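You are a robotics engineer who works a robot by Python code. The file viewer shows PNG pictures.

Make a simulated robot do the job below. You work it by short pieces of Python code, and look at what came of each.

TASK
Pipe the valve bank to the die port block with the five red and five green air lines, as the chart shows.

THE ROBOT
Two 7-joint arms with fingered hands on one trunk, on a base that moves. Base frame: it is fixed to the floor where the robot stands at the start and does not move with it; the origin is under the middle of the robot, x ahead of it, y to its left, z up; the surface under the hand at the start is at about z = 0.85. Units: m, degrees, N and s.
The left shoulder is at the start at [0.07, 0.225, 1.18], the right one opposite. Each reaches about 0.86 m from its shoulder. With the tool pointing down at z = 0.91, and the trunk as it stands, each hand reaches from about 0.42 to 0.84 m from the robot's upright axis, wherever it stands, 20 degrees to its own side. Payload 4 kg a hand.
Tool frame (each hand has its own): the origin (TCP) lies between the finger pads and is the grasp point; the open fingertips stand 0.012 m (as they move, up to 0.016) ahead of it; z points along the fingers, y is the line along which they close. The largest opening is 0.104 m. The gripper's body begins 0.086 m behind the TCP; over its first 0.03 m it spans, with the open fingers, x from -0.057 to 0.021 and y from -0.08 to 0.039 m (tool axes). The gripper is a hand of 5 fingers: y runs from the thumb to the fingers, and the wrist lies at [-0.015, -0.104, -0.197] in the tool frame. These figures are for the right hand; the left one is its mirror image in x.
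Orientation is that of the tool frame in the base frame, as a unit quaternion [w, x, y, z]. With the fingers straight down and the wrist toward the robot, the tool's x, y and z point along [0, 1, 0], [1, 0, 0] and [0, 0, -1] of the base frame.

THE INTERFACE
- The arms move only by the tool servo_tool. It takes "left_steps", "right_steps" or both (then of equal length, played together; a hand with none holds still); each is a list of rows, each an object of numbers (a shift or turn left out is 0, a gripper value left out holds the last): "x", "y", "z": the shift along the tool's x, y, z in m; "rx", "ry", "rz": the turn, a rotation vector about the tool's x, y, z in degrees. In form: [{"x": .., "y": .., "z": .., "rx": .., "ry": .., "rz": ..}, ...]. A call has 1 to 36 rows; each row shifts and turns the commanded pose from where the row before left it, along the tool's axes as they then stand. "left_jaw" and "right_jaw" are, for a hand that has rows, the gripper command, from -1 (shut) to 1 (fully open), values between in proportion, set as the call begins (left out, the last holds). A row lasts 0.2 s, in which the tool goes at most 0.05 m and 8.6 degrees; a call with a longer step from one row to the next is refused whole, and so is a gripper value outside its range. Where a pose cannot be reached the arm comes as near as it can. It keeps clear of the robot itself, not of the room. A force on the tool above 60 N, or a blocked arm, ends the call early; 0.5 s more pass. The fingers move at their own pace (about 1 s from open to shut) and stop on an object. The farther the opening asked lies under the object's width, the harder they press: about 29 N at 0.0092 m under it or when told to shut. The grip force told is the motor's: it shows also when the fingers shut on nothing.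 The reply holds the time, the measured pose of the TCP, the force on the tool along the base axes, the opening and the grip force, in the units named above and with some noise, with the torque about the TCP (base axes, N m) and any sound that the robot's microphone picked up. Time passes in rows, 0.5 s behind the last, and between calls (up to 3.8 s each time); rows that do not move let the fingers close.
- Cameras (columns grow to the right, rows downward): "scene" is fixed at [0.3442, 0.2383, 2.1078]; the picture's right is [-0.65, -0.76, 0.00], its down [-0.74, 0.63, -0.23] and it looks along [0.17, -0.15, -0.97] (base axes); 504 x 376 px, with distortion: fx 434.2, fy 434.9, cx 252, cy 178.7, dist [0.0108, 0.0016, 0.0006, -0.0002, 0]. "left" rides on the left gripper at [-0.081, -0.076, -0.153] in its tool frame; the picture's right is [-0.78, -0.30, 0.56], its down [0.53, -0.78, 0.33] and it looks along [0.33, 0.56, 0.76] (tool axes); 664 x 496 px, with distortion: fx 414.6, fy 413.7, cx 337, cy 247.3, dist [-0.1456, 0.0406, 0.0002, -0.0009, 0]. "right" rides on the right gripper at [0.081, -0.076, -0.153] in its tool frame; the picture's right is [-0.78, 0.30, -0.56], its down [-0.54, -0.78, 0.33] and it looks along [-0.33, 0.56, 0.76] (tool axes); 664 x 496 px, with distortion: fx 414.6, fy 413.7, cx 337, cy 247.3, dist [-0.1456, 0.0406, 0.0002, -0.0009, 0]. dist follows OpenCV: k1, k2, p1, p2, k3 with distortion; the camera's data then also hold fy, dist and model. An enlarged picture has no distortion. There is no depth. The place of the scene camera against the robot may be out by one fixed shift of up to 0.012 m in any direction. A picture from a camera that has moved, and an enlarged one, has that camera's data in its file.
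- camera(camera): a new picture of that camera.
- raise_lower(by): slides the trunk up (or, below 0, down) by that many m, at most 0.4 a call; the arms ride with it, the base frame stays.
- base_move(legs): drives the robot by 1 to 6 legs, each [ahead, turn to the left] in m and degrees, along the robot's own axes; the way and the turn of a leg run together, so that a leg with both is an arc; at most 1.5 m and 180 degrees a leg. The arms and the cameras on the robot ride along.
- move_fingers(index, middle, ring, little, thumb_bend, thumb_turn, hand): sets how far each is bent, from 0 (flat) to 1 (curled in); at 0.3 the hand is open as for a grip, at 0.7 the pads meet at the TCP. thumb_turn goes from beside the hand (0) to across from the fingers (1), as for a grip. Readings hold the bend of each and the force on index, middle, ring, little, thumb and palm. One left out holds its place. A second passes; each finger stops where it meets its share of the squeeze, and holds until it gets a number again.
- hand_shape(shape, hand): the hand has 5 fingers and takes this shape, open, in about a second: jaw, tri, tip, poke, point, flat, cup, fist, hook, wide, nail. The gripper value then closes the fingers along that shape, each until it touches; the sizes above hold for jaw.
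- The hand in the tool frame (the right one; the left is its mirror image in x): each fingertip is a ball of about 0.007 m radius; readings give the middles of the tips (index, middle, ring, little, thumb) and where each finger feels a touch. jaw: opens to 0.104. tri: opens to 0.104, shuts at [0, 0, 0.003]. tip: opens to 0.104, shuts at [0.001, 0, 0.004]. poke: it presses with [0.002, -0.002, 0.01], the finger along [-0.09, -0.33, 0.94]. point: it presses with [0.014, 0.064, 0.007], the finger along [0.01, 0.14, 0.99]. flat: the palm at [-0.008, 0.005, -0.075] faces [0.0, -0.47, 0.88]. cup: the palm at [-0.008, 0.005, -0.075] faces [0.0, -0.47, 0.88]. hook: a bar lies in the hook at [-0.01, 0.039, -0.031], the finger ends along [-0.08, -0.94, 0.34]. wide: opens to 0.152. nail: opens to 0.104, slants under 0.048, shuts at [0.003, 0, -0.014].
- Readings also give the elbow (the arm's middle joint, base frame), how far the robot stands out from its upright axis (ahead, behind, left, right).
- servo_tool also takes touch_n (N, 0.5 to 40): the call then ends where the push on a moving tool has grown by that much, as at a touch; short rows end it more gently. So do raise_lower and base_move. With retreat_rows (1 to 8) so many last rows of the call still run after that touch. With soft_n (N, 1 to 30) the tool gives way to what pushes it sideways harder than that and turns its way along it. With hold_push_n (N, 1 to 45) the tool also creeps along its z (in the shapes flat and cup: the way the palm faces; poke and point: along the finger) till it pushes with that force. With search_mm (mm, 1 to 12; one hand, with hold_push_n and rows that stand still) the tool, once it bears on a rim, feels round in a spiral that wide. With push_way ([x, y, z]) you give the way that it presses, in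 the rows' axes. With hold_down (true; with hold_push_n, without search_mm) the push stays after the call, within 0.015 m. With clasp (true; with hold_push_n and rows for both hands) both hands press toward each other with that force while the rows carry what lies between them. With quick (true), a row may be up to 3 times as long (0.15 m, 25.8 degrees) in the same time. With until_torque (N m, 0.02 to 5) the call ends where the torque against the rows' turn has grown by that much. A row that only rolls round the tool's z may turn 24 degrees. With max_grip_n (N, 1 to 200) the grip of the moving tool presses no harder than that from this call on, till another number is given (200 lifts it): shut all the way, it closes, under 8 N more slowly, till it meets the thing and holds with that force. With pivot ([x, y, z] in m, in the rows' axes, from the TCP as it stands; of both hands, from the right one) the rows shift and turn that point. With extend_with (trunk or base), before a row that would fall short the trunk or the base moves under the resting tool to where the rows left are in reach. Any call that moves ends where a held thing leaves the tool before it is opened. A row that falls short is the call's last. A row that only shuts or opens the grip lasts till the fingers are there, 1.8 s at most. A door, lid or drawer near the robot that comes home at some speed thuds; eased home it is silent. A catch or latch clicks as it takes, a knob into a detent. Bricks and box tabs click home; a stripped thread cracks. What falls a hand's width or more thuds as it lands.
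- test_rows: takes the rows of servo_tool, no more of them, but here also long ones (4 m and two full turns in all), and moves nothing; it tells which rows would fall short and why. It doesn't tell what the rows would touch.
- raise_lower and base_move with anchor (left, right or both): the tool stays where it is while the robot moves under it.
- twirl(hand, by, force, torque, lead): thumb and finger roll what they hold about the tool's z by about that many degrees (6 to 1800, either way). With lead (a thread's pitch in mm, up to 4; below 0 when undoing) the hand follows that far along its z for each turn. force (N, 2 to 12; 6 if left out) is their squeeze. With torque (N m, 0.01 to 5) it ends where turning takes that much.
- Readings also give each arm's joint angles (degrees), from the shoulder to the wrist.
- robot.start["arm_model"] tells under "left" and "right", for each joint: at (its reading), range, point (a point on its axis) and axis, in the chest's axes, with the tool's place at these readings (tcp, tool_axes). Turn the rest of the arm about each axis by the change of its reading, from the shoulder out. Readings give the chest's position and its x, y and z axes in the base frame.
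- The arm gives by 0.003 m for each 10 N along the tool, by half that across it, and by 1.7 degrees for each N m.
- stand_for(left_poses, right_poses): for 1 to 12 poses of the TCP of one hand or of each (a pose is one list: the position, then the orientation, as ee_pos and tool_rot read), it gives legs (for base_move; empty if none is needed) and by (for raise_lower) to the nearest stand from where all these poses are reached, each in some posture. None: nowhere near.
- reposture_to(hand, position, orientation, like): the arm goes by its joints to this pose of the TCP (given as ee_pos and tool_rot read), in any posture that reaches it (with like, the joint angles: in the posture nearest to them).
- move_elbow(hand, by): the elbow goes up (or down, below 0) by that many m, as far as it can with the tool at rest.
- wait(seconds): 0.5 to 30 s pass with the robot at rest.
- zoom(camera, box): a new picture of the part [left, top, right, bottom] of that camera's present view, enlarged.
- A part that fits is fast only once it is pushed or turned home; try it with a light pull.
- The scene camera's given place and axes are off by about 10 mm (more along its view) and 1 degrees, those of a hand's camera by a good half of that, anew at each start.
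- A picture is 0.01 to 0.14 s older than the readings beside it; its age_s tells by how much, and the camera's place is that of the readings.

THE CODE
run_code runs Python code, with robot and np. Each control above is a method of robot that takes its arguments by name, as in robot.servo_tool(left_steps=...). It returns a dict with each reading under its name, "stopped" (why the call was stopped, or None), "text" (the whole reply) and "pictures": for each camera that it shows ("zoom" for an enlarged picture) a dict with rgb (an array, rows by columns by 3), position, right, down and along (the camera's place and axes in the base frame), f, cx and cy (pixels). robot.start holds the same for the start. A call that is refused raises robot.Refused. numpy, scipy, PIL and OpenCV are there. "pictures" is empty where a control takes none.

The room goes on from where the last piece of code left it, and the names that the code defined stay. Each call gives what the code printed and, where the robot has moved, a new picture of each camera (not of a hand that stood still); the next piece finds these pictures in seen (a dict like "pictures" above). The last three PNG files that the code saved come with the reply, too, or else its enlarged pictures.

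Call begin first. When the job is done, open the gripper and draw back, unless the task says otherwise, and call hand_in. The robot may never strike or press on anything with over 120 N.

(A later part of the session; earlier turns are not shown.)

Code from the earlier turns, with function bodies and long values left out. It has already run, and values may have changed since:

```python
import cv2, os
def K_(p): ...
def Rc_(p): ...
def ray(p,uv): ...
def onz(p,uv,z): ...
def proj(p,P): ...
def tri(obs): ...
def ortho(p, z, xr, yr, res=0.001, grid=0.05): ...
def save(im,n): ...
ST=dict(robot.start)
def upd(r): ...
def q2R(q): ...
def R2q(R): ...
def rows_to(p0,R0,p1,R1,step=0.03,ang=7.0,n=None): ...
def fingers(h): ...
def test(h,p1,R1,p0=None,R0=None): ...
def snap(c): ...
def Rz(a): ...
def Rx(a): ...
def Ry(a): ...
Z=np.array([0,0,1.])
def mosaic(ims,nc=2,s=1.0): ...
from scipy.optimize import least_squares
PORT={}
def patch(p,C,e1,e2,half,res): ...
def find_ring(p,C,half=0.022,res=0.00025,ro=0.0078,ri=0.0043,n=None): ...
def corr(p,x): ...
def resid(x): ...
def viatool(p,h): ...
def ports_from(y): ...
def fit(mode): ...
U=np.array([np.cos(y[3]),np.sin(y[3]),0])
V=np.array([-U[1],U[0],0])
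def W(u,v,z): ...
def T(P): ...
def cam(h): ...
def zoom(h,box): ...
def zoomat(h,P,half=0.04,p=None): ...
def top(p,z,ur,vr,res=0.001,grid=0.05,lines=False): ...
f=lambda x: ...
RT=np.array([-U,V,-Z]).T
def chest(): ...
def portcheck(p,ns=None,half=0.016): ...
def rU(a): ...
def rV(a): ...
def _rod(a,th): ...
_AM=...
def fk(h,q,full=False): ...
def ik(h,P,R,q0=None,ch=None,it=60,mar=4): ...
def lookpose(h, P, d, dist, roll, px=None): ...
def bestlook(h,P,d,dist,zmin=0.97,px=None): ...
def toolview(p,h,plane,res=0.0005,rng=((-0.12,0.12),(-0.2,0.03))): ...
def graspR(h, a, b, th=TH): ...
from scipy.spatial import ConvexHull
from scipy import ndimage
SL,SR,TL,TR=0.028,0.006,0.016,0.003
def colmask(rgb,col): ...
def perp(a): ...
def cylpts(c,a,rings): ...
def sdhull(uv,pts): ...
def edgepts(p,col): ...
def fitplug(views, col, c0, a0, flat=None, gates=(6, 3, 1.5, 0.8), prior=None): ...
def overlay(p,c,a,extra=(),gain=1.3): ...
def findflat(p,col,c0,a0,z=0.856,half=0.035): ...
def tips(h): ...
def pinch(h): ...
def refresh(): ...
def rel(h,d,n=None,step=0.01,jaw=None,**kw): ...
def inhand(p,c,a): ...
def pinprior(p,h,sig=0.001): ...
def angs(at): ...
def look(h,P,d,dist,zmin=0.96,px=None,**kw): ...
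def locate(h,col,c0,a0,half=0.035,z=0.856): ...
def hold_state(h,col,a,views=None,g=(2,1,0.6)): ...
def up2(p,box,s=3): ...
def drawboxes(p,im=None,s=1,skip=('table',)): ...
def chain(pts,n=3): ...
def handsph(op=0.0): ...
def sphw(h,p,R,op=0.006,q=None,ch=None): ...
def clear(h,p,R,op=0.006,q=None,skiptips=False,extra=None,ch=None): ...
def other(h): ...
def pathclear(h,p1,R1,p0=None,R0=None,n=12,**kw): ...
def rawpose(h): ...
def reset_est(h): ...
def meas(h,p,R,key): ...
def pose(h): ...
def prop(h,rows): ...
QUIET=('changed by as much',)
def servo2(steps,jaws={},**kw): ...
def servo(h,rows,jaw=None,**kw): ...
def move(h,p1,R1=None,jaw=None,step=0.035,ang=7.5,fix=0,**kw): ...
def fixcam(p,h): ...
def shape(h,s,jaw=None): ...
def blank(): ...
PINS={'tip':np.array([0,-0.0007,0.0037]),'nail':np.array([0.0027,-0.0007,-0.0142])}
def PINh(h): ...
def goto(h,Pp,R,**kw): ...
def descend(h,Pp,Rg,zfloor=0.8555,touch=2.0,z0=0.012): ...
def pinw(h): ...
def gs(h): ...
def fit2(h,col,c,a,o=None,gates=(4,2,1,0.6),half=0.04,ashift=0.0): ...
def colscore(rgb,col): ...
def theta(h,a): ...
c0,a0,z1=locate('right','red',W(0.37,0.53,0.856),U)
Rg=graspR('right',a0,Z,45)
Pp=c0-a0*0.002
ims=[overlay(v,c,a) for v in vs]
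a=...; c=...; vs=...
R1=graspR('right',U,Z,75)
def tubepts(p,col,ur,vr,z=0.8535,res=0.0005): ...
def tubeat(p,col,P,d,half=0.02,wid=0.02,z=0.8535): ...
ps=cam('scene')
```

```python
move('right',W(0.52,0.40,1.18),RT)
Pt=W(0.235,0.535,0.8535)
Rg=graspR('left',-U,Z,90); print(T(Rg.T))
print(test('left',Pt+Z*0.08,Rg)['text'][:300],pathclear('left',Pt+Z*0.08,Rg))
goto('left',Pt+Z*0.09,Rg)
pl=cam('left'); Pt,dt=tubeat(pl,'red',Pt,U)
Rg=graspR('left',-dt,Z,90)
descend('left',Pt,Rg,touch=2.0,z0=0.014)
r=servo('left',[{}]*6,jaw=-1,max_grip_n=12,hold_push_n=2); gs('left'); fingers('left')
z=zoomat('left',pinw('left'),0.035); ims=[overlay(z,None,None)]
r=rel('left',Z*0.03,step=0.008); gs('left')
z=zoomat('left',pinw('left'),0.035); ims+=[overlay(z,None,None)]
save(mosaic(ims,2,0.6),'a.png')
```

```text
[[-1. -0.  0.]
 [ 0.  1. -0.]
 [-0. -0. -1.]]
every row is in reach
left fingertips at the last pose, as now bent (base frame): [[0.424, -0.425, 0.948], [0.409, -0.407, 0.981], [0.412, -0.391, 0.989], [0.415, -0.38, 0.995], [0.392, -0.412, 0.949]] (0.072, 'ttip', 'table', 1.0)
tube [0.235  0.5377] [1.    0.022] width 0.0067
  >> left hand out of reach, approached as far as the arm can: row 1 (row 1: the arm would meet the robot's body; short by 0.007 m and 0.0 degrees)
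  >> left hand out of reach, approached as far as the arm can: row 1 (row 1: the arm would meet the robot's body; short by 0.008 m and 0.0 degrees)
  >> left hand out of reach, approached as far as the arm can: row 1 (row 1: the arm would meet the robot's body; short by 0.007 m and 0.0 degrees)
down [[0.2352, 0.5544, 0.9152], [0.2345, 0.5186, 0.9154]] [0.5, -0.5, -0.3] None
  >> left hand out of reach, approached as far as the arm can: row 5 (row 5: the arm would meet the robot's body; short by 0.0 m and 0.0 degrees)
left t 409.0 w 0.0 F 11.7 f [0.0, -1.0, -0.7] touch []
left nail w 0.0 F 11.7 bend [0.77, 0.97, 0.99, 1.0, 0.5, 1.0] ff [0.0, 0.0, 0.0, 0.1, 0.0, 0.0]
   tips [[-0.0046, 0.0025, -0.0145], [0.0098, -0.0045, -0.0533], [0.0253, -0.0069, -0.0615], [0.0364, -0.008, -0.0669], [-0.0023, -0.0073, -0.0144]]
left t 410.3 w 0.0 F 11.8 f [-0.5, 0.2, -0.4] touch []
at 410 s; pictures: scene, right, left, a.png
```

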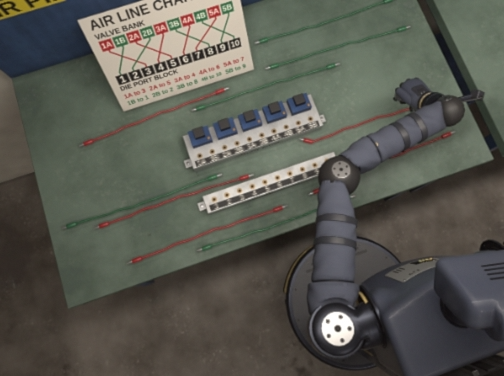

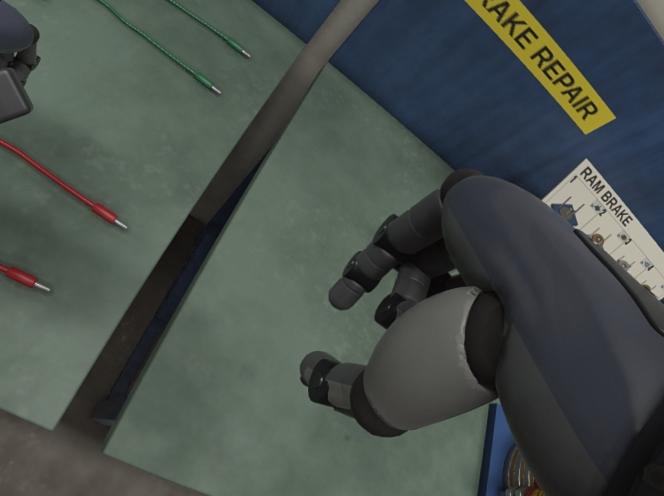

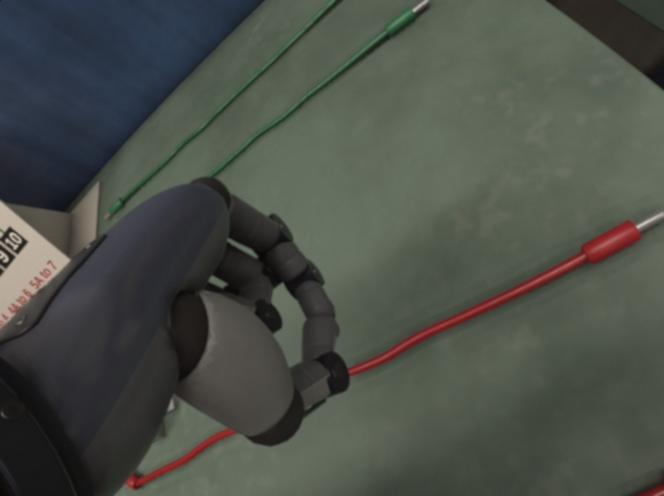

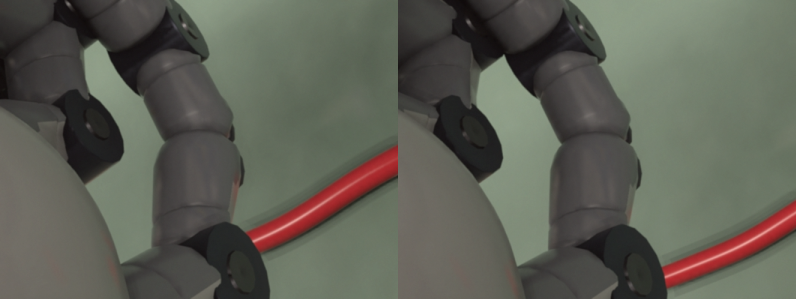

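```python
class Abort(Exception): pass
def servo2(steps,jaws={},**kw):
    n=len(list(steps.values())[0]); r=None
    for i in range(0,n,36):
        a={h+'_steps':s[i:i+36] for h,s in steps.items()}
        a.update({h+'_jaw':j for h,j in jaws.items() if j is not None})
        r=upd(robot.servo_tool(**a,**kw))
        for h in ('left','right'):
            if h+'_touch' not in r: ST[h+'_touch']=None
        short='short by' in r['text']
        for h in steps:
            if r['stopped'] or 'hold_push_n' in kw or 'soft_n' in kw or short: reset_est(h)
            else: prop(h,steps[h][i:i+36]); meas(h,*rawpose(h),'r')
        for l in r['text'].split('\n'):
            if any(w in l for w in ('short','sound','click','thud','heard','snap','search','felt')): print('  >>',l)
        if r['stopped']:
            if any(q in r['stopped'] for q in QUIET) or 'search_mm' in kw: print('touch' if 'search_mm' not in kw else r['stopped']); break
            raise Abort(r['stopped'])
        if short: raise Abort('short')
    return r
def basepose():
    c,Rc=chest(); t=T(c); return t[0],t[1],np.degrees(np.arctan2(-(Rc[:,0]@U),Rc[:,0]@V))
def drive(legs,**kw):
    r=upd(robot.base_move(legs=[[float(a),float(b)] for a,b in legs],**kw))
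    for h in ('left','right'): reset_est(h)
    print('base',np.round(basepose(),3),r['stopped'] or '')
    if r['stopped']: raise Abort(r['stopped'])
    return r
def trunk(by,**kw):
    r=upd(robot.raise_lower(by=float(by),**kw))
    for h in ('left','right'): reset_est(h)
    if r['stopped']: print(r['stopped'])
    return r
def ok(h,p,R,**kw):
    t=test(h,p,R,**kw); 
    if 'every row is in reach' in t['text']: return True
    print(t['text'].split('\n')[0][:260]); return False
rel('left',Z*0.04,step=0.02,jaw=-0.6)
drive([[0,-25]])
Rg=graspR('left',-dt,Z,90); print(ok('left',Pt-Rg@PINh('left'),Rg))
goto('left',Pt+Z*0.07,Rg)
pl=cam('left'); Pt,dt=tubeat(pl,'red',Pt,U)
Rg=graspR('left',-dt,Z,90)
descend('left',Pt,Rg,touch=2.0,z0=0.014)
r=servo('left',[{}]*6,jaw=-1,max_grip_n=12,hold_push_n=2); gs('left'); fingers('left')
z=zoomat('left',pinw('left'),0.035); ims=[overlay(z,None,None)]
r=rel('left',Z*0.03,step=0.008); gs('left')
z=zoomat('left',pinw('left'),0.035); ims+=[overlay(z,None,None)]
save(mosaic(ims,2,0.6),'a.png')
```

```text
base [  0.001   0.    -24.455] 
True
tube [0.235  0.5373] [1.    0.025] width 0.0069
down [[0.2346, 0.5554, 0.8552], [0.2352, 0.5202, 0.8565]] [0.6, 0.9, 1.7] [[-0.0053, 0.0132, -0.0069], None, None, None, None]
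left t 421.5 w 0.0002 F 12.6 f [1.1, -0.2, 1.9] touch [[-0.008, 0.0089, -0.0056]]
left nail w 0.0002 F 12.6 bend [0.76, 0.95, 0.97, 0.98, 0.5, 1.0] ff [0.9, 0.0, 0.0, 0.1, 0.1, 0.1]
   tips [[-0.005, 0.0054, -0.0134], [0.0085, -0.0041, -0.0505], [0.0246, -0.0065, -0.0578], [0.0363, -0.0079, -0.0649], [-0.0027, -0.0084, -0.0153]]
left t 422.8 w 0.0002 F 11.9 f [-0.7, -0.3, -0.1] touch []
at 423 s; pictures: scene, right, left, a.png
```

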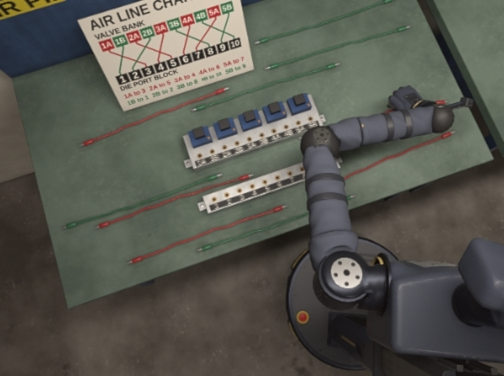

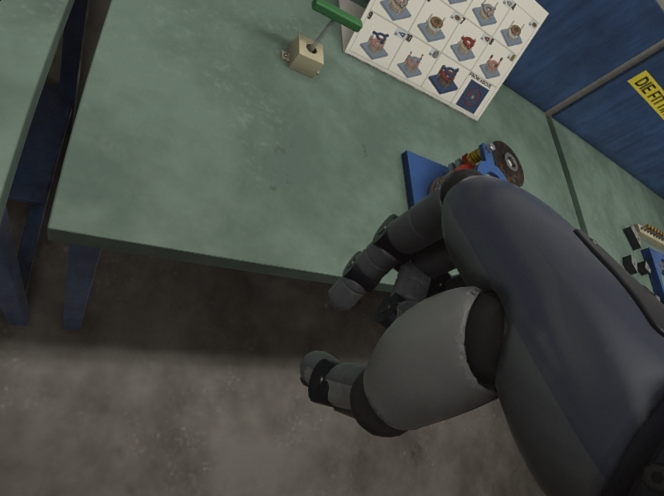

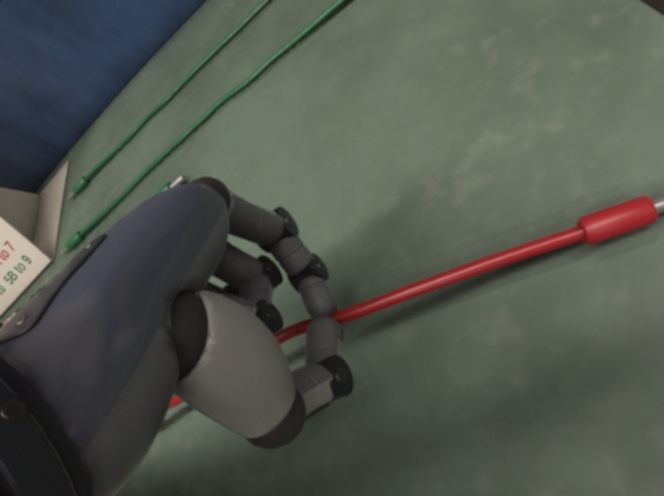

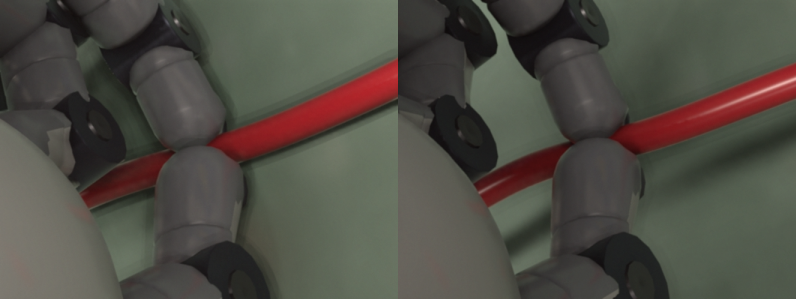

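```python
servo('left',[{}]*2,jaw=-1,max_grip_n=20); gs('left')
Pv=W(0.2,0.53,0.98)
for d,dist in ((-U*0.6+V*0.75-Z*0.25,0.45),(-U*0.8+V*0.55-Z*0.25,0.5)):
    b=bestlook('right',Pv,d,dist,zmin=0.95,px=(250,180)); print(b and (T(b[1]),b[3],pathclear('right',b[1],b[2]),ok('right',b[1],b[2])))
    if b and ok('right',b[1],b[2]) and pathclear('right',b[1],b[2])[0]>0.03: move('right',b[1],b[2]); break
ims=[]
for k in range(3):
    rel('left',Z*0.06-U*0.01,step=0.012); gs('left'); ims.append(overlay(zoomat('right',Pv,0.25),None,None))
save(mosaic(ims,3,0.6),'a.png')
```

```text
left t 424.0 w 0.0002 F 20.3 f [-0.4, -0.7, -0.1] touch []
right hand would fall short: row 1, 2, 3, 4, 5, 6, 7, 8, 9, 10, 11, 12, 13 (row 1: joint 7 at its end (1 is at the shoulder); short by 0.019 m and 6.0 degrees; another posture of the arm reaches the last pose; with extend_with the robot looks for a place from 
(array([0.4186, 0.3693, 1.0706]), array([ -27.2931,  123.3427,    4.7115,  111.6637, -145.8031,  -40.7843, -164.    ]), (0.0921, 'itip', 'extra', 1.0), False)
right hand would fall short: row 1, 2, 3, 4, 5, 6, 7, 8, 9, 10, 11, 12, 13 (row 1: joint 7 at its end (1 is at the shoulder); short by 0.019 m and 6.0 degrees; another posture of the arm reaches the last pose; with extend_with the robot looks for a place from 
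(array([0.4299, 0.292 , 1.0297]), array([  65.916 ,   82.1054,  -87.9524,   96.4767,   -6.8699,   59.5888, -161.8507]), (0.1006, 'little', 'table', 1.0), True)
left t 429.2 w 0.0002 F 19.8 f [-0.1, -0.1, -0.1] touch []
left t 430.8 w 0.0002 F 20.0 f [0.3, 0.2, 0.2] touch []
left t 432.5 w 0.0002 F 20.4 f [0.0, 0.0, -0.9] touch []
at 432 s; pictures: scene, right, left, a.png
```

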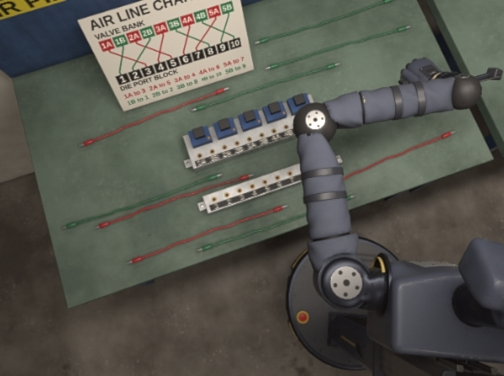

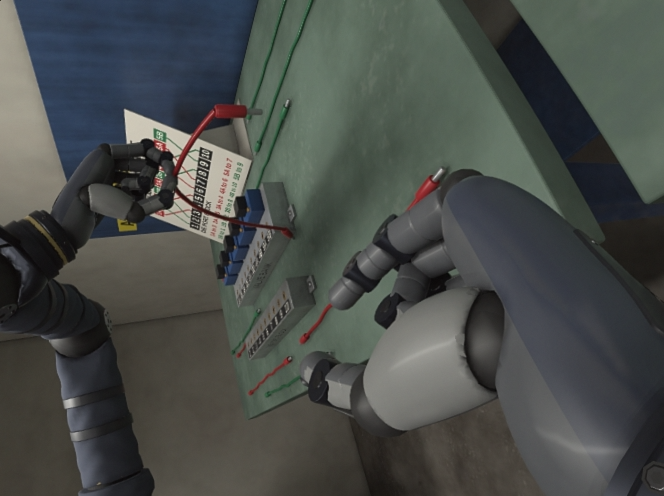

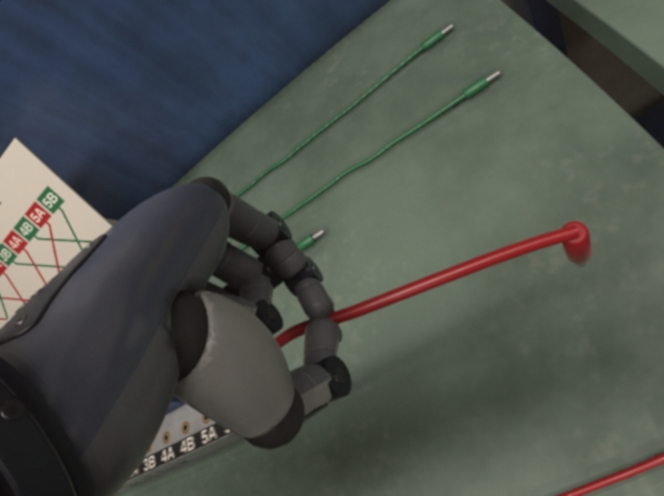

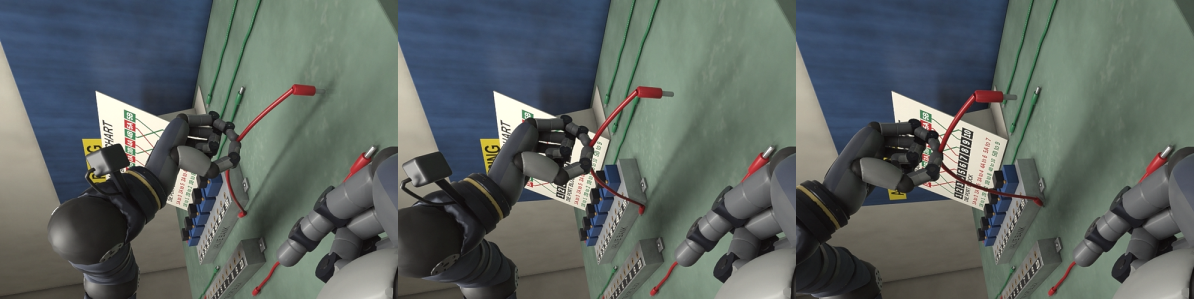

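```python
ims=[]
Pv=W(0.18,0.53,1.08)
for k in range(3):
    rel('left',Z*0.06-U*0.015,step=0.012); gs('left'); ims.append(overlay(cam('right'),None,None)[:400,:420])
print(T(pinw('left')))
save(mosaic(ims,3,0.9),'a.png')
```

```text
left t 434.8 w 0.0002 F 19.6 f [-0.7, -0.6, -0.8] touch []
left t 436.4 w 0.0002 F 20.0 f [0.3, 0.0, -0.2] touch []
left t 438.0 w 0.0002 F 20.7 f [-0.6, -0.5, 0.0] touch []
[0.1608 0.5349 1.2477]
at 438 s; pictures: scene, left, a.png
```

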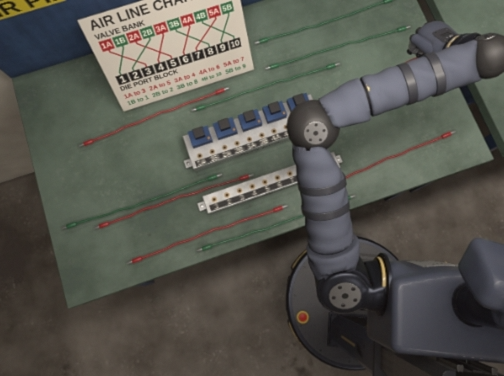

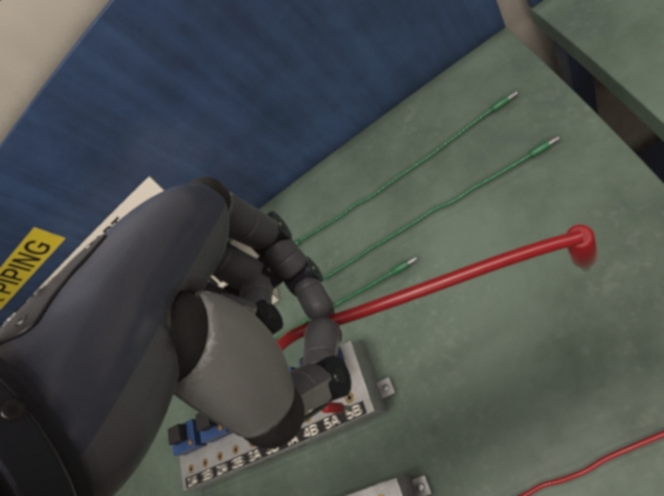

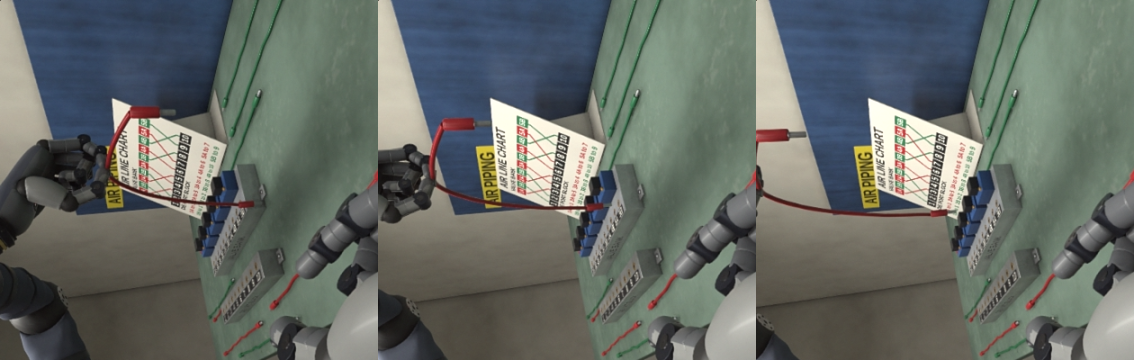

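```python
pr=cam('right'); pl=cam('left')
Pl1=tri([(pr,(200,237)),(pl,(333,408))]); print('long',T(Pl1[0]),Pl1[1])
zs=zoomat('left',pinw('left')+U*0.12-Z*0.06,0.05)
Ps,_=tri([(pr,(20,150)),(pl,(584,250))]); print('short',T(Ps),_, 'rel',T(Ps-pinw('left')),T(Pl1[0]-pinw('left')))
def bdir(be): return U*np.cos(np.radians(be))-V*np.sin(np.radians(be))
def chat(u,v,hd=0,z=1.18):
    f=Rz(hd)@V; return W(u,v,z),np.array([f,np.cross(Z,f),Z]).T
QN={'right':np.array([60,50,-60,110,-100,60,-110.]),'left':np.array([75,50,-40,105,70,-100,40.])}
def vtest(h,P,R,ch):
    # reach test as if the chest stood at ch
    c,Rc=chest(); M=Rc@ch[1].T; P2=c+M@(P-ch[0]); t=test(h,P2,M@R)['text'].split('\n')[0]
    return 'ok' if 'every row' in t else t[t.find('(row'):][:110]
for (bu,bv) in ((-0.38,-0.05),(-0.38,-0.12),(-0.45,-0.1)):
    ch=chat(bu,bv); print('base',bu,bv)
    for n,bes in (('1A',(35,50)),('3',(10,30,50))):
        for be in bes:
            R=graspR('right',-Z,bdir(be),45); P=PORT[n]+Z*0.018-R@PINS['tip']; q=ik('right',P,R,QN['right'],ch)
            print(n,be,None if q is None else q.round(0),clear('right',P,R,q=q,ch=ch,op=0.004))
    for P,R in ((PORT['1A']+U*0.11+Z*0.34,RT),(PORT['1A']+U*0.11+Z*0.34,rU(25)@RT),(PORT['3']-U*0.12+Z*0.13,RT)):
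        q=ik('left',P,R,QN['left'],ch); print('A',None if q is None else q.round(0))
blank()
```

```text
long [0.013  0.5567 1.0197] [0.0003, 0.0003]
short [0.2714 0.5233 1.1998] [0.0005, 0.0005] rel [ 0.1103 -0.0115 -0.0474] [-0.1481  0.0219 -0.2275]
base -0.38 -0.05
1A 35 [  80.   25. -102.   97. -160.   62.  -31.] (-0.001, 'index', 'blue0')
1A 50 [  80.   18. -103.   95. -158.   78.  -21.] (0.0052, 'index', 'blue0')
3 10 [  41.   52.  -61.  123. -152.   48.  -80.] (0.01, 'ttip', 'die')
3 30 None (0.01, 'ttip', 'die')
3 50 [  94.   27. -125.  127. -159.   89.    3.] (0.01, 'ttip', 'die')
A [107. -16. -60.  37.  50. -94.  46.]
A [ 98.  -5. -66.  72.  30. -92.  63.]
A [  72.   24.  -63.  115.   43. -107.   72.]
base -0.38 -0.12
1A 35 [  69.   20.  -83.   80. -160.   56.  -52.] (-0.001, 'index', 'blue0')
1A 50 [  77.   14.  -96.   78. -158.   69.  -31.] (0.0052, 'index', 'blue0')
3 10 [  48.   46.  -62.  109. -143.   44.  -90.] (0.01, 'ttip', 'die')
3 30 None (0.01, 'ttip', 'die')
3 50 [  87.   31. -114.  115. -160.   81.  -11.] (0.01, 'ttip', 'die')
A None
A [ 99. -11. -64.  51.  29. -79.  55.]
A [ 73.  21. -62. 101.  42. -99.  63.]
base -0.45 -0.1
1A 35 [  64.   32.  -77.   90. -160.   55.  -57.] (-0.001, 'index', 'blue0')
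1A 50 [  76.   27.  -96.   90. -160.   68.  -31.] (0.0052, 'index', 'blue0')
3 10 [  44.   58.  -59.  112. -135.   36.  -96.] (0.01, 'ttip', 'die')
3 30 None (0.01, 'ttip', 'die')
3 50 None (0.01, 'ttip', 'die')
A None
A None
A [  75.   11.  -66.   97.   40. -102.   69.]
at 439 s; pictures: none, as the robot has not moved
```

```python
def selfclear(h,q):
    # rough clearance of the arm from the trunk (chest axes)
    pts=fk(h,q,True)[2]; A=np.array(chain([pts[5],pts[3]],5)+chain([pts[3],pts[1]*0.4+pts[3]*0.6],2))
    d=np.maximum(np.array([-0.15,-0.16,-0.6])-A,A-np.array([0.13,0.16,0.1])); return np.linalg.norm(np.maximum(d,0),axis=1).min()-0.055
def margin(h,q):
    rg=_AM[h][5]; return min(np.minimum(q-rg[:,0],rg[:,1]-q).min(),selfclear(h,q)*600)
def ikbest(h,P,R,ch,seed,steps=14):
    q=ik(h,P,R,seed,ch,mar=0)
    if q is None: return None,-99
    best=(margin(h,q),q)
    for sg in (1,-1):
        qq=q.copy(); prev=None
        for k in range(steps):
            p,Rt,pts,axs=fk(h,qq,True); J=np.r_[np.cross(axs,p-pts).T,axs.T]; n=np.linalg.svd(J)[2][-1]
            n=n*(sg*np.sign(n[2]) if prev is None else np.sign(n@prev)); prev=n
            qq=ik(h,P,R,qq+n*9,ch,it=8,mar=0)
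            if qq is None: break
            m=margin(h,qq)
            if m>best[0]: best=(m,qq.copy())
            if m<best[0]-12: break
    return best[1],best[0]
QA=np.array([70,45,-75,100,-130,60,-70.]); QB=np.array([60,35,-60,100,30,-60,120.])
import time; t0=time.time()
for (bu,bv,hd,zc) in ((-0.38,-0.08,0,1.18),(-0.46,-0.05,0,1.18),(-0.46,-0.05,0,1.05),(-0.38,-0.08,0,1.05),(-0.54,-0.05,-15,1.12),(-0.60,-0.02,-25,1.12),(-0.2,-0.05,20,1.12)):
    ch=chat(bu,bv,hd,zc); s='base %s '%((bu,bv,hd,zc),)
    for n,be in (('1A',45),('3',10),('3',40)):
        R=graspR('right',-Z,bdir(be),45); P=PORT[n]+Z*0.018-R@PINS['tip']
        s+=' %s/%d:'%(n,be)+','.join('%d'%ikbest('right',P,R,ch,sd)[1] for sd in (QA,QB))
    for P,R in ((PORT['1A']+U*0.148+Z*0.29,rU(20)@RT),(PORT['1A']+bdir(45)*0.148+Z*0.29,Rz(-45)@RT),(PORT['3']-U*0.11+Z*0.11,RT)):
        s+=' A:%d'%ikbest('left',P,R,ch,QN['left'])[1]
    print(s)
print(time.time()-t0)
```

```text
base (-0.38, -0.08, 0, 1.18)  1A/45:17,40 3/10:17,27 3/40:1,20 A:11 A:31 A:35
base (-0.46, -0.05, 0, 1.18)  1A/45:9,41 3/10:22,22 3/40:-99,12 A:-99 A:19 A:34
base (-0.46, -0.05, 0, 1.05)  1A/45:25,35 3/10:16,16 3/40:5,5 A:-99 A:10 A:34
base (-0.38, -0.08, 0, 1.05)  1A/45:30,34 3/10:21,21 3/40:14,14 A:1 A:22 A:40
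base (-0.54, -0.05, -15, 1.12)  1A/45:18,47 3/10:34,34 3/40:9,20 A:-99 A:22 A:34
base (-0.6, -0.02, -25, 1.12)  1A/45:18,45 3/10:36,42 3/40:17,25 A:-99 A:26 A:30
base (-0.2, -0.05, 20, 1.12)  1A/45:27,20 3/10:3,12 3/40:15,8 A:16 A:29 A:39
4.176217555999756
at 439 s; pictures: none, as the robot has not moved
```

```python
def repost(h,P,R,seed):
    q,m=ikbest(h,P,R,chest(),seed); print('repost to',q.round(0),round(m))
    r=upd(robot.reposture_to(hand=h,position=[float(x) for x in P],orientation=R2q(R),like=[float(x) for x in q])); 
    for k in ('left','right'): reset_est(k)
    print(ST[h+'_joint angles'],r['stopped'])
def inchest(f,rt,z):
    c,Rc=chest(); P=c+Rc[:,0]*f-Rc[:,1]*rt; P[2]=z; return P
def hdR(): return Rz(basepose()[2])
P=inchest(0.48,0.36,1.18); R=hdR()@graspR('right',-Z,bdir(20),40)
repost('right',P,R,QB)
def goto_base(u,v,hd,maxturn=70,**kw):
    u0,v0,h0=basepose(); d=np.array([u-u0,v-v0]); L=np.linalg.norm(d); legs=[]
    if L>0.01:
        an=np.degrees(np.arctan2(-d[0],d[1]))
        if abs(an)>90: an=an-np.sign(an)*180; L=-L
        legs=[[0,an-h0],[L,0],[0,hd-an]]
    else: legs=[[0,hd-h0]]
    print(np.round(legs,3).tolist()); return drive([l for l in legs if abs(l[0])>0.002 or abs(l[1])>0.3],**kw)
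goto_base(-0.36,-0.12,0)
gs('left'); print(T(pinw('left')))
```

```text
repost to [ 38. 100. -17. 115. 105. -53.  57.] 29
[40.0, 99.3, -18.9, 115.1, 103.7, -54.0, 57.2] None
[[0.0, -47.121], [-0.381, 0.0], [0.0, 71.568]]
base [-0.359 -0.12   1.579] 
left t 459.2 w 0.0002 F 20.5 f [0.1, 0.0, -0.7] touch []
[-0.4479  0.4316  1.2472]
at 459 s; pictures: scene, right, left
```

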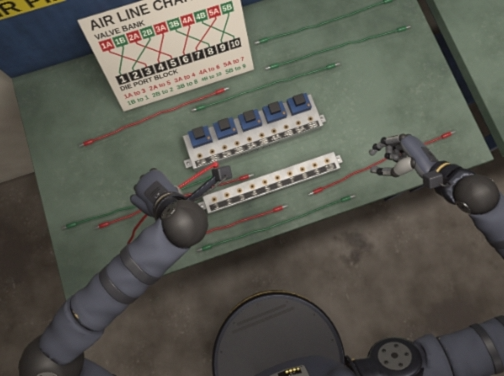

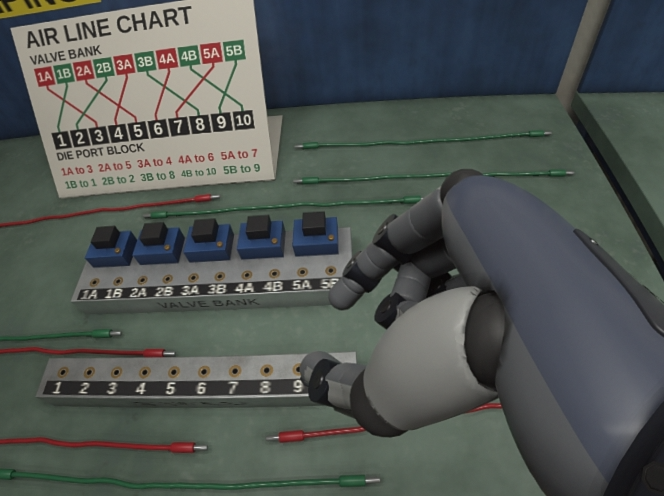

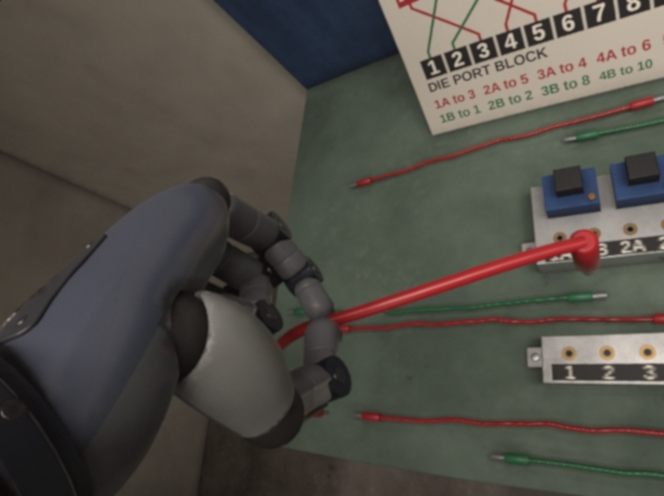

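```python
OFFL=np.array([-0.148,0.022,-0.2275]); OFFS=np.array([0.110,-0.011,-0.047])   # table axes, hand yaw 0
def linemodel(Pa,yaw,which='both'):
    L=[(0,0,0),(-0.05,0.005,-0.015),(-0.095,0.01,-0.06),(-0.125,0.016,-0.12),(-0.14,0.02,-0.17)]
    S=[(0,0,0),(0.06,-0.005,-0.008),(0.11,-0.011,-0.03),(0.11,-0.011,-0.08)]
    pts=np.array(chain(L,3)+chain(S,3)); P=Pa+(pts[:,:1]*U+pts[:,1:2]*V+pts[:,2:]*Z)@Rz(yaw).T
    return np.c_[P,np.full(len(P),0.005)]
def sphdist(A,B): return float((np.linalg.norm(A[:,None,:3]-B[None,:,:3],axis=2)-A[:,None,3]-B[None,:,3]).min())
def spheres(h,P,R,q): Cw,r,N=sphw(h,P,R,q=q); return np.c_[Cw,r]
RB=graspR('right',-Z,bdir(48),45); Pc=PORT['1A']+Z*0.05
qB,mB=ikbest('right',Pc-RB@PINS['tip'],RB,chest(),QB); SB=spheres('right',Pc-RB@PINS['tip'],RB,qB); print(qB.round(0),mB)
for yaw in (0,-20,-45,-70,-90):
    RA=Rz(yaw)@RT; Pa=Pc-Rz(yaw)@W(*OFFL); qA,mA=ikbest('left',Pa-RA@PINh('left'),RA,chest(),QN['left'])
    print(yaw,T(Pa).round(3),round(mA),'line',round(sphdist(SB,linemodel(Pa,yaw)),3),'arm',None if qA is None else round(sphdist(SB,spheres('left',Pa-RA@PINh('left'),RA,qA)),3))
```

```text
[ 66.  14. -75.  80.  13. -75. 133.] 36.65585325904332
0 [-0.231  0.573  1.168] -99 line 0.025 arm None
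-20 [-0.248  0.523  1.168] 18 line 0.026 arm 0.102
-45 [-0.29   0.474  1.168] 34 line -0.001 arm 0.056
-70 [-0.35   0.448  1.168] 44 line 0.004 arm 0.036
-90 [-0.401  0.447  1.168] 37 line -0.004 arm 0.027
at 459 s; pictures: none, as the robot has not moved
```

```python
def blob(p,col,Pp,maxd=0.03,dia=0.0088):
    d=(Pp-p['position'])@p['along']; s=p['f']/d; k=max(3,int(dia*s)|1)
    m=cv2.morphologyEx(colmask(p['rgb'],col),cv2.MORPH_CLOSE,np.ones((3,3),np.uint8))
    cs,_=cv2.findContours(m,cv2.RETR_EXTERNAL,cv2.CHAIN_APPROX_SIMPLE)
    m=cv2.morphologyEx(ndimage.binary_fill_holes(m).astype(np.uint8) if False else m,cv2.MORPH_OPEN,cv2.getStructuringElement(cv2.MORPH_ELLIPSE,(k,k)))
    n,lab,st,cen=cv2.connectedComponentsWithStats(m); uv=proj(p,Pp)[0]
    if n<2: return None
    dd=np.linalg.norm(cen[1:]-uv,axis=1)/s; i=dd.argmin()
    return cen[1+i] if dd[i]<maxd else None
def colmask(rgb,col):
    m=(colscore(rgb,col)>1).astype(np.uint8)
    m=cv2.morphologyEx(m,cv2.MORPH_OPEN,np.ones((3,3),np.uint8))
    # fill small holes (highlights)
    n,lab,st,_=cv2.connectedComponentsWithStats(1-m,connectivity=4)
    small=np.where(st[:,4]<0.004*m.size)[0]; m[np.isin(lab,small)]=1
    return m
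yaw=-20; RA=Rz(yaw)@RT; Pc=PORT['1A']+Z*0.07-V*0.012; Pa=Pc-Rz(yaw)@W(*OFFL)
print(ok('left',Pa-RA@PINh('left'),RA))
goto('left',Pa+Z*0.03,RA,step=0.015,ang=4); goto('left',Pa,RA,step=0.008)
b_=bdir(48); P1=Pc+b_*0.09+Z*0.0
print(ok('right',P1,RB),pathclear('right',P1,RB))
goto('right',P1,RB,jaw=-0.45); upd(robot.wait(seconds=1))
z1=zoomat('right',Pc,0.06); u1=blob(z1,'red',Pc,0.05); upd(robot.wait(seconds=0.5)); z1b=zoomat('right',Pc,0.06); print(u1,blob(z1b,'red',Pc,0.05))
save(overlay(z1b,Pc,-Z,[PORT['1A']]),'a.png'); print(ST['right_joint angles'])
```

```text
True
True (0.0606, 'cam', 'extra', 0.83)
[292.1659 236.1316] [292.4553 235.662 ]
[47.1, 21.6, -53.5, 106.1, 2.8, -87.8, 118.2]
at 469 s; pictures: scene, right, left, a.png
```

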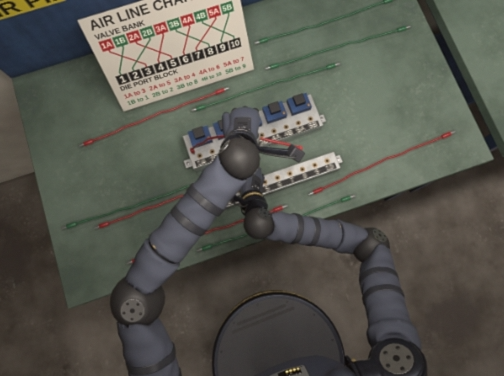

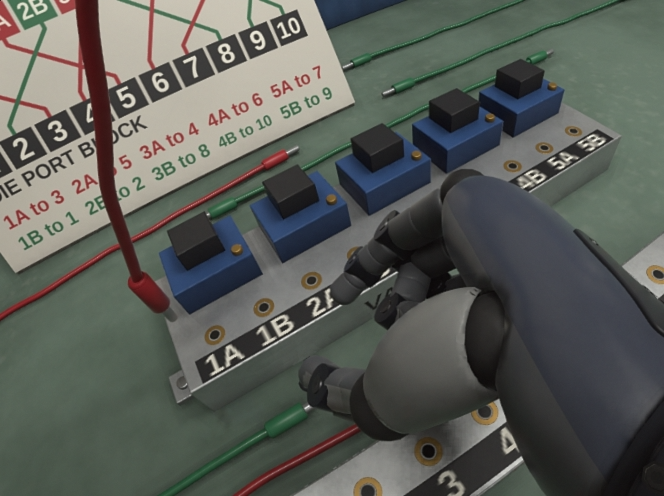

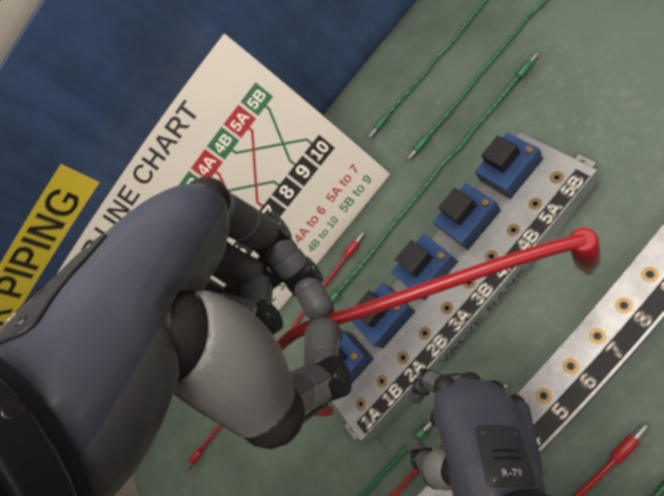

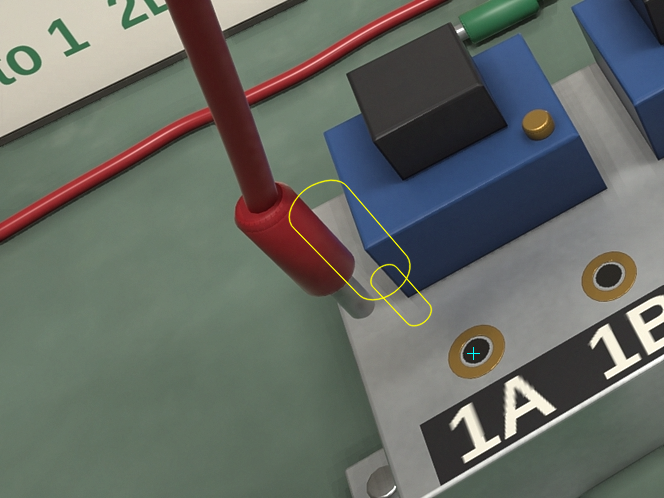

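```python
def hangfit(views,col,c,a=-Z,sa=0.15,gates=(4,2,1,0.6),sc=None,show=True):
    c00=np.array(c)
    pr=lambda cc,aa: np.r_[(aa+Z)/sa,(cc-c00)/(sc or 1.0)]
    c,a,info=fitplug(views,col,c,a,gates=gates,prior=pr)
    if show: print('hang',T(c).round(4),T(a).round(3),'rms',round(info[0],2),info[2])
    return c,a,info
def first(z,col,Pc,maxd=0.05):
    u=blob(z,col,Pc,maxd)
    if u is None: raise Abort('no blob')
    d=np.linalg.norm(Pc-z['position']); return z['position']+ray(z,u)[0]*d
c=first(z1b,'red',Pc); c,a,_=hangfit([z1b],'red',c,sa=0.03)
goto('right',c+b_*0.04-Z*0.0,RB,step=0.02)
z2=zoomat('right',c,0.04); u2=blob(z2,'red',c); print(T(tri([(z1b,blob(z1b,'red',c)),(z2,u2)])[0]))
hangfit([z2],'red',first(z2,'red',c),sa=0.03)
c,a,_=hangfit([z1b,z2],'red',c,a)
DEL=0.003
goto('right',c-a*DEL,RB,step=0.01)
z3=zoomat('right',c,0.035); c3,a3,_=hangfit([z3],'red',c,a,sa=0.03,sc=0.003)
c,a,_=hangfit([z1b,z2,z3],'red',c,a)
print('in tool',inhand(z3,c3,a3),pinch('right'))
save(mosaic([overlay(v,c,a,tips('right')[[0,4]] if v is z3 else ()) for v in (z1b,z2,z3)],3,0.6),'a.png')
```

```text
hang [-0.3925  0.5998  0.9504] [ 0.031 -0.046 -0.998] rms 0.28 [48]
[-0.3899  0.5921  0.9599]
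hang [-0.39    0.5983  0.9504] [-0.019  0.155 -0.988] rms 0.36 [42]
hang [-0.39    0.5932  0.9572] [-0.037  0.191 -0.981] rms 0.28 [31, 37]
hang [-0.3898  0.599   0.9517] [ 0.041  0.231 -0.972] rms 0.49 [38]
hang [-0.3909  0.5959  0.9533] [-0.014  0.141 -0.99 ] rms 0.28 [36, 16, 27]
in tool (array([-0.0029,  0.0038,  0.0127]), array([-0.5844,  0.1848,  0.7902])) [ 0.0002 -0.0003  0.0035]
at 472 s; pictures: scene, right, a.png
```

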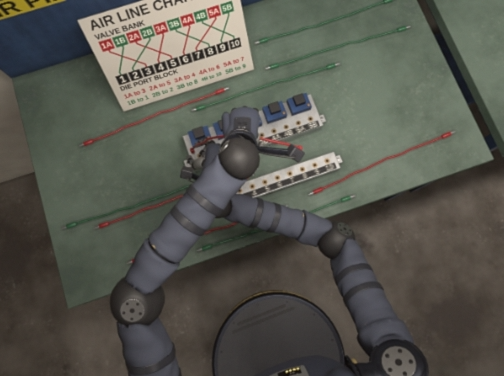

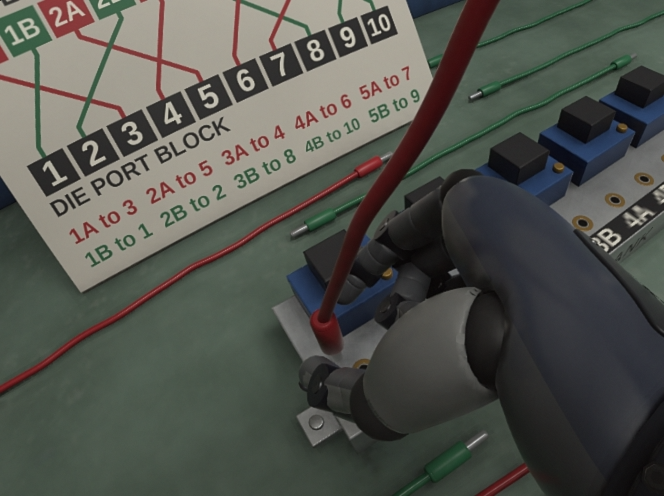

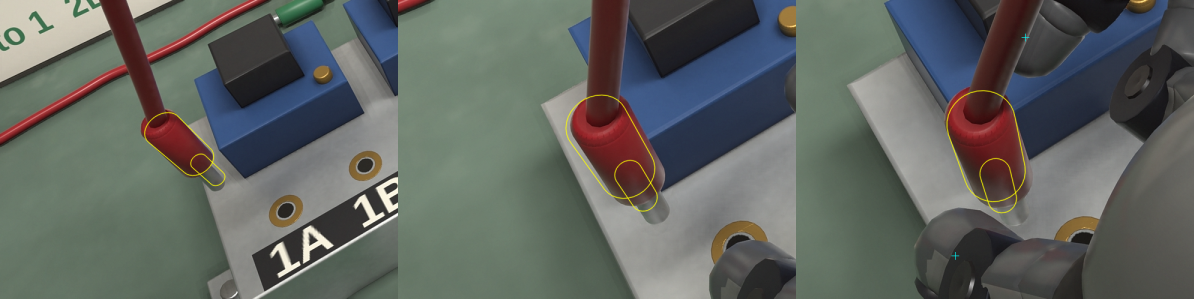

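```python
def chroma(rgb,col,sg=1.0):
    f=cv2.GaussianBlur(rgb.astype(np.float32),(0,0),sg)+4; s=f.sum(2)
    return (f[...,0]-f[...,1])/s if col=='red' else (f[...,1]-f[...,0])/s
ims=[]
for z in (z2,z3):
    ch=chroma(z.get('rgb'),'red'); g=np.clip((np.sign(ch)*np.sqrt(abs(ch))+0.3)*280,0,255).astype(np.uint8)
    ims+=[z['rgb'][110:430,180:500],np.dstack([g]*3)[110:430,180:500]]
save(mosaic(ims,4,1.0),'a.png'); print(z3['f'],z3['rgb'].shape)
```

```text
1755.4 (498, 664, 3)
at 472 s; pictures: a.png
```

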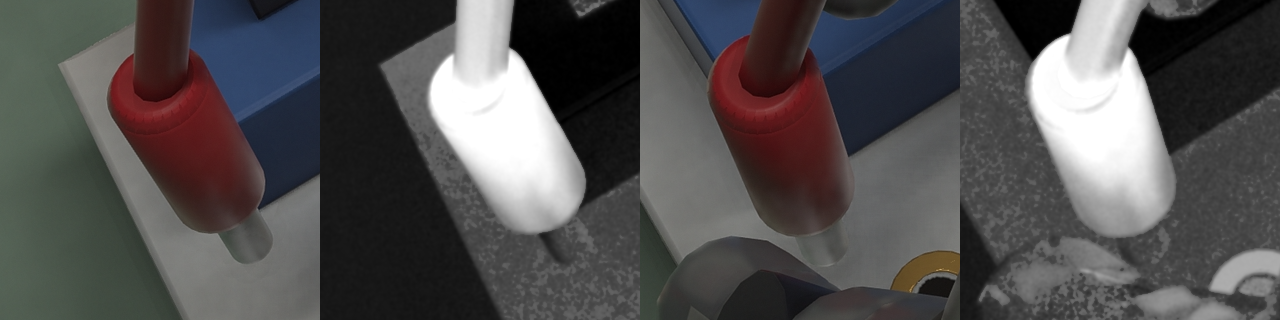

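```python
SLV=[(-SL/2,SR-0.0013),(-SL/2+0.0004,SR-0.0004),(-SL/2+0.0013,SR),(SL/2-0.0009,SR),(SL/2-0.0003,SR-0.0003),(SL/2,SR-0.0009)]
def omap(p,col):
    key='om'+col
    if key not in p:
        f=cv2.GaussianBlur(p['rgb'].astype(np.float32),(0,0),0.9)
        p[key]=((f[...,0]-f[...,1]) if col=='red' else (f[...,1]-f[...,0]),f.sum(2)+20)
    return p[key]
def edgesearch(p,col,c,a,Rmm):
    M,Sm=omap(p,col); s=p['f']/((c-p['position'])@p['along'])*1e-3
    uv=proj(p,cylpts(c,a,SLV)); hv=uv[ConvexHull(uv).vertices]; hv=np.r_[hv,hv[:1]]
    L=np.r_[0,np.cumsum(np.linalg.norm(np.diff(hv,axis=0),axis=1))]; t=np.arange(0,L[-1],0.5*s)
    at=lambda t: np.c_[np.interp(t%L[-1],L,hv[:,0]),np.interp(t%L[-1],L,hv[:,1])]
    P=at(t); tg=at(t+0.4*s)-at(t-0.4*s); tg/=np.linalg.norm(tg,axis=1,keepdims=True); N=np.c_[tg[:,1],-tg[:,0]]
    N*=np.sign(((P-P.mean(0))*N).sum(1))[:,None]
    k=3 if p.get('h')!='left' else 4
    d=np.arange(-Rmm*s-k,Rmm*s+k+0.1,0.5); G=(P[:,None]+d[None,:,None]*N[:,None]).astype(np.float32)
    m=cv2.remap(M,G[...,0],G[...,1],cv2.INTER_LINEAR,borderMode=cv2.BORDER_REPLICATE); sm=cv2.remap(Sm,G[...,0],G[...,1],cv2.INTER_LINEAR,borderMode=cv2.BORDER_REPLICATE)
    k2=2*k; inn=m[:,:-2*k2]/sm[:,:-2*k2]; out=m[:,2*k2:]/sm[:,2*k2:]; g=m[:,k2-2:-k2-2]-m[:,k2+2:-k2+2]; dd=d[k2:-k2]
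    lo,hi=(0.035,0.075) if col=='red' else (0.05,0.15)
    good=(inn>lo)&(out<hi)&(inn-out>0.035)
    g=np.where(good,g,0)*np.exp(-0.5*(dd/(Rmm*s))**2)[None]; i=g.argmax(1); r=np.arange(len(P)); okk=(g[r,i]>1.5)&(i>0)&(i<g.shape[1]-1)
    w=np.clip(g-0.6*g[r,i][:,None],0,None)*(abs(np.arange(g.shape[1])[None]-i[:,None])<=5); pos=(w*dd).sum(1)/np.maximum(w.sum(1),1e-9)
    return (P+N*pos[:,None])[okk]
def fitplug(views,col,c0,a0,flat=None,gates=(3,2,1,0.6),prior=None,sb=0.06):
    c=np.array(c0,float); a=np.array(a0,float)/np.linalg.norm(a0); nb=len(views); bias=np.zeros(nb)
    def par(x,c,a):
        e1,e2=perp(a); cc=c+x[:3]*1e-3; aa=a+(e1*x[3]+e2*x[4])*0.05
        if flat is not None: cc[2]=flat; aa[2]=0
        return cc,aa/np.linalg.norm(aa)
    for g in list(gates)+[gates[-1]]:
        sel=[edgesearch(p,col,c,a,g) for p in views]
        def f(x):
            cc,aa=par(x,c,a); out=[]
            for j,(p,e) in enumerate(zip(views,sel)):
                if len(e): out.append(sdhull(proj(p,cylpts(cc,aa,SLV)),e)*((cc-p['position'])@p['along'])/p['f']*1e3-x[5+j])
            r=np.concatenate(out) if out else np.zeros(0); sc=g/5; f.r=r
            r=np.sign(r)*sc*np.sqrt(np.log1p((r/sc)**2))/0.3
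            return np.concatenate([r,x[:5]*0.02,x[5:]/sb]+([prior(cc,aa)] if prior is not None else []))
        s=least_squares(f,np.r_[np.zeros(5),bias],max_nfev=12); bias=s.x[5:]; f(s.x)
        c,a=par(s.x,c,a)
    for p,e in zip(views,sel): p['edges']=e
    return c,a,(float(np.median(abs(f.r))) if len(f.r) else 9,bias.round(2).tolist(),[len(e)//2 for e in sel])
_ov=overlay
def overlay(p,c,a,extra=(),gain=1.3):
    im=_ov(p,c,a,extra,gain)
    if c is not None:
        for e in p.get('edges',[]): cv2.circle(im,(int(round(e[0])),int(round(e[1]))),1,(0,255,255),-1)
    return im
def hangfit(views,col,c,a=-Z,sa=0.15,gates=(3,2,1,0.6),sc=None,show=True):
    c00=np.array(c)
    pr=lambda cc,aa: np.r_[(aa+Z)/sa,(cc-c00)/(sc or 1.0)]
    c,a,info=fitplug(views,col,c,a,gates=gates,prior=pr)
    if show: print('hang',T(c).round(4),T(a).round(3),'med',round(info[0],2),info[1],info[2])
    return c,a,info
for z in (z1b,z2,z3): hangfit([z],'red',first(z,'red',c))
hangfit([z1b,z2],'red',c)
c,a,_=hangfit([z1b,z2,z3],'red',c)
save(mosaic([overlay(v,c,a)[90:450,170:510] for v in (z1b,z2,z3)],3,1.0),'a.png')
```

```text
hang [-0.3917  0.5972  0.953 ] [-0.006 -0.001 -1.   ] med 0.02 [-0.01] [67]
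hang [-0.3898  0.595   0.9526] [-0.012  0.014 -1.   ] med 0.03 [-0.0] [57]
hang [-0.3905  0.5956  0.9534] [-0.007  0.012 -1.   ] med 0.03 [0.0] [45]
hang [-0.3894  0.59    0.96  ] [-0.025  0.064 -0.998] med 0.06 [-0.15, -0.08] [65, 54]
hang [-0.3907  0.5942  0.956 ] [-0.011  0.02  -1.   ] med 0.03 [-0.07, 0.02, -0.05] [67, 8, 44]
at 472 s; pictures: a.png
```

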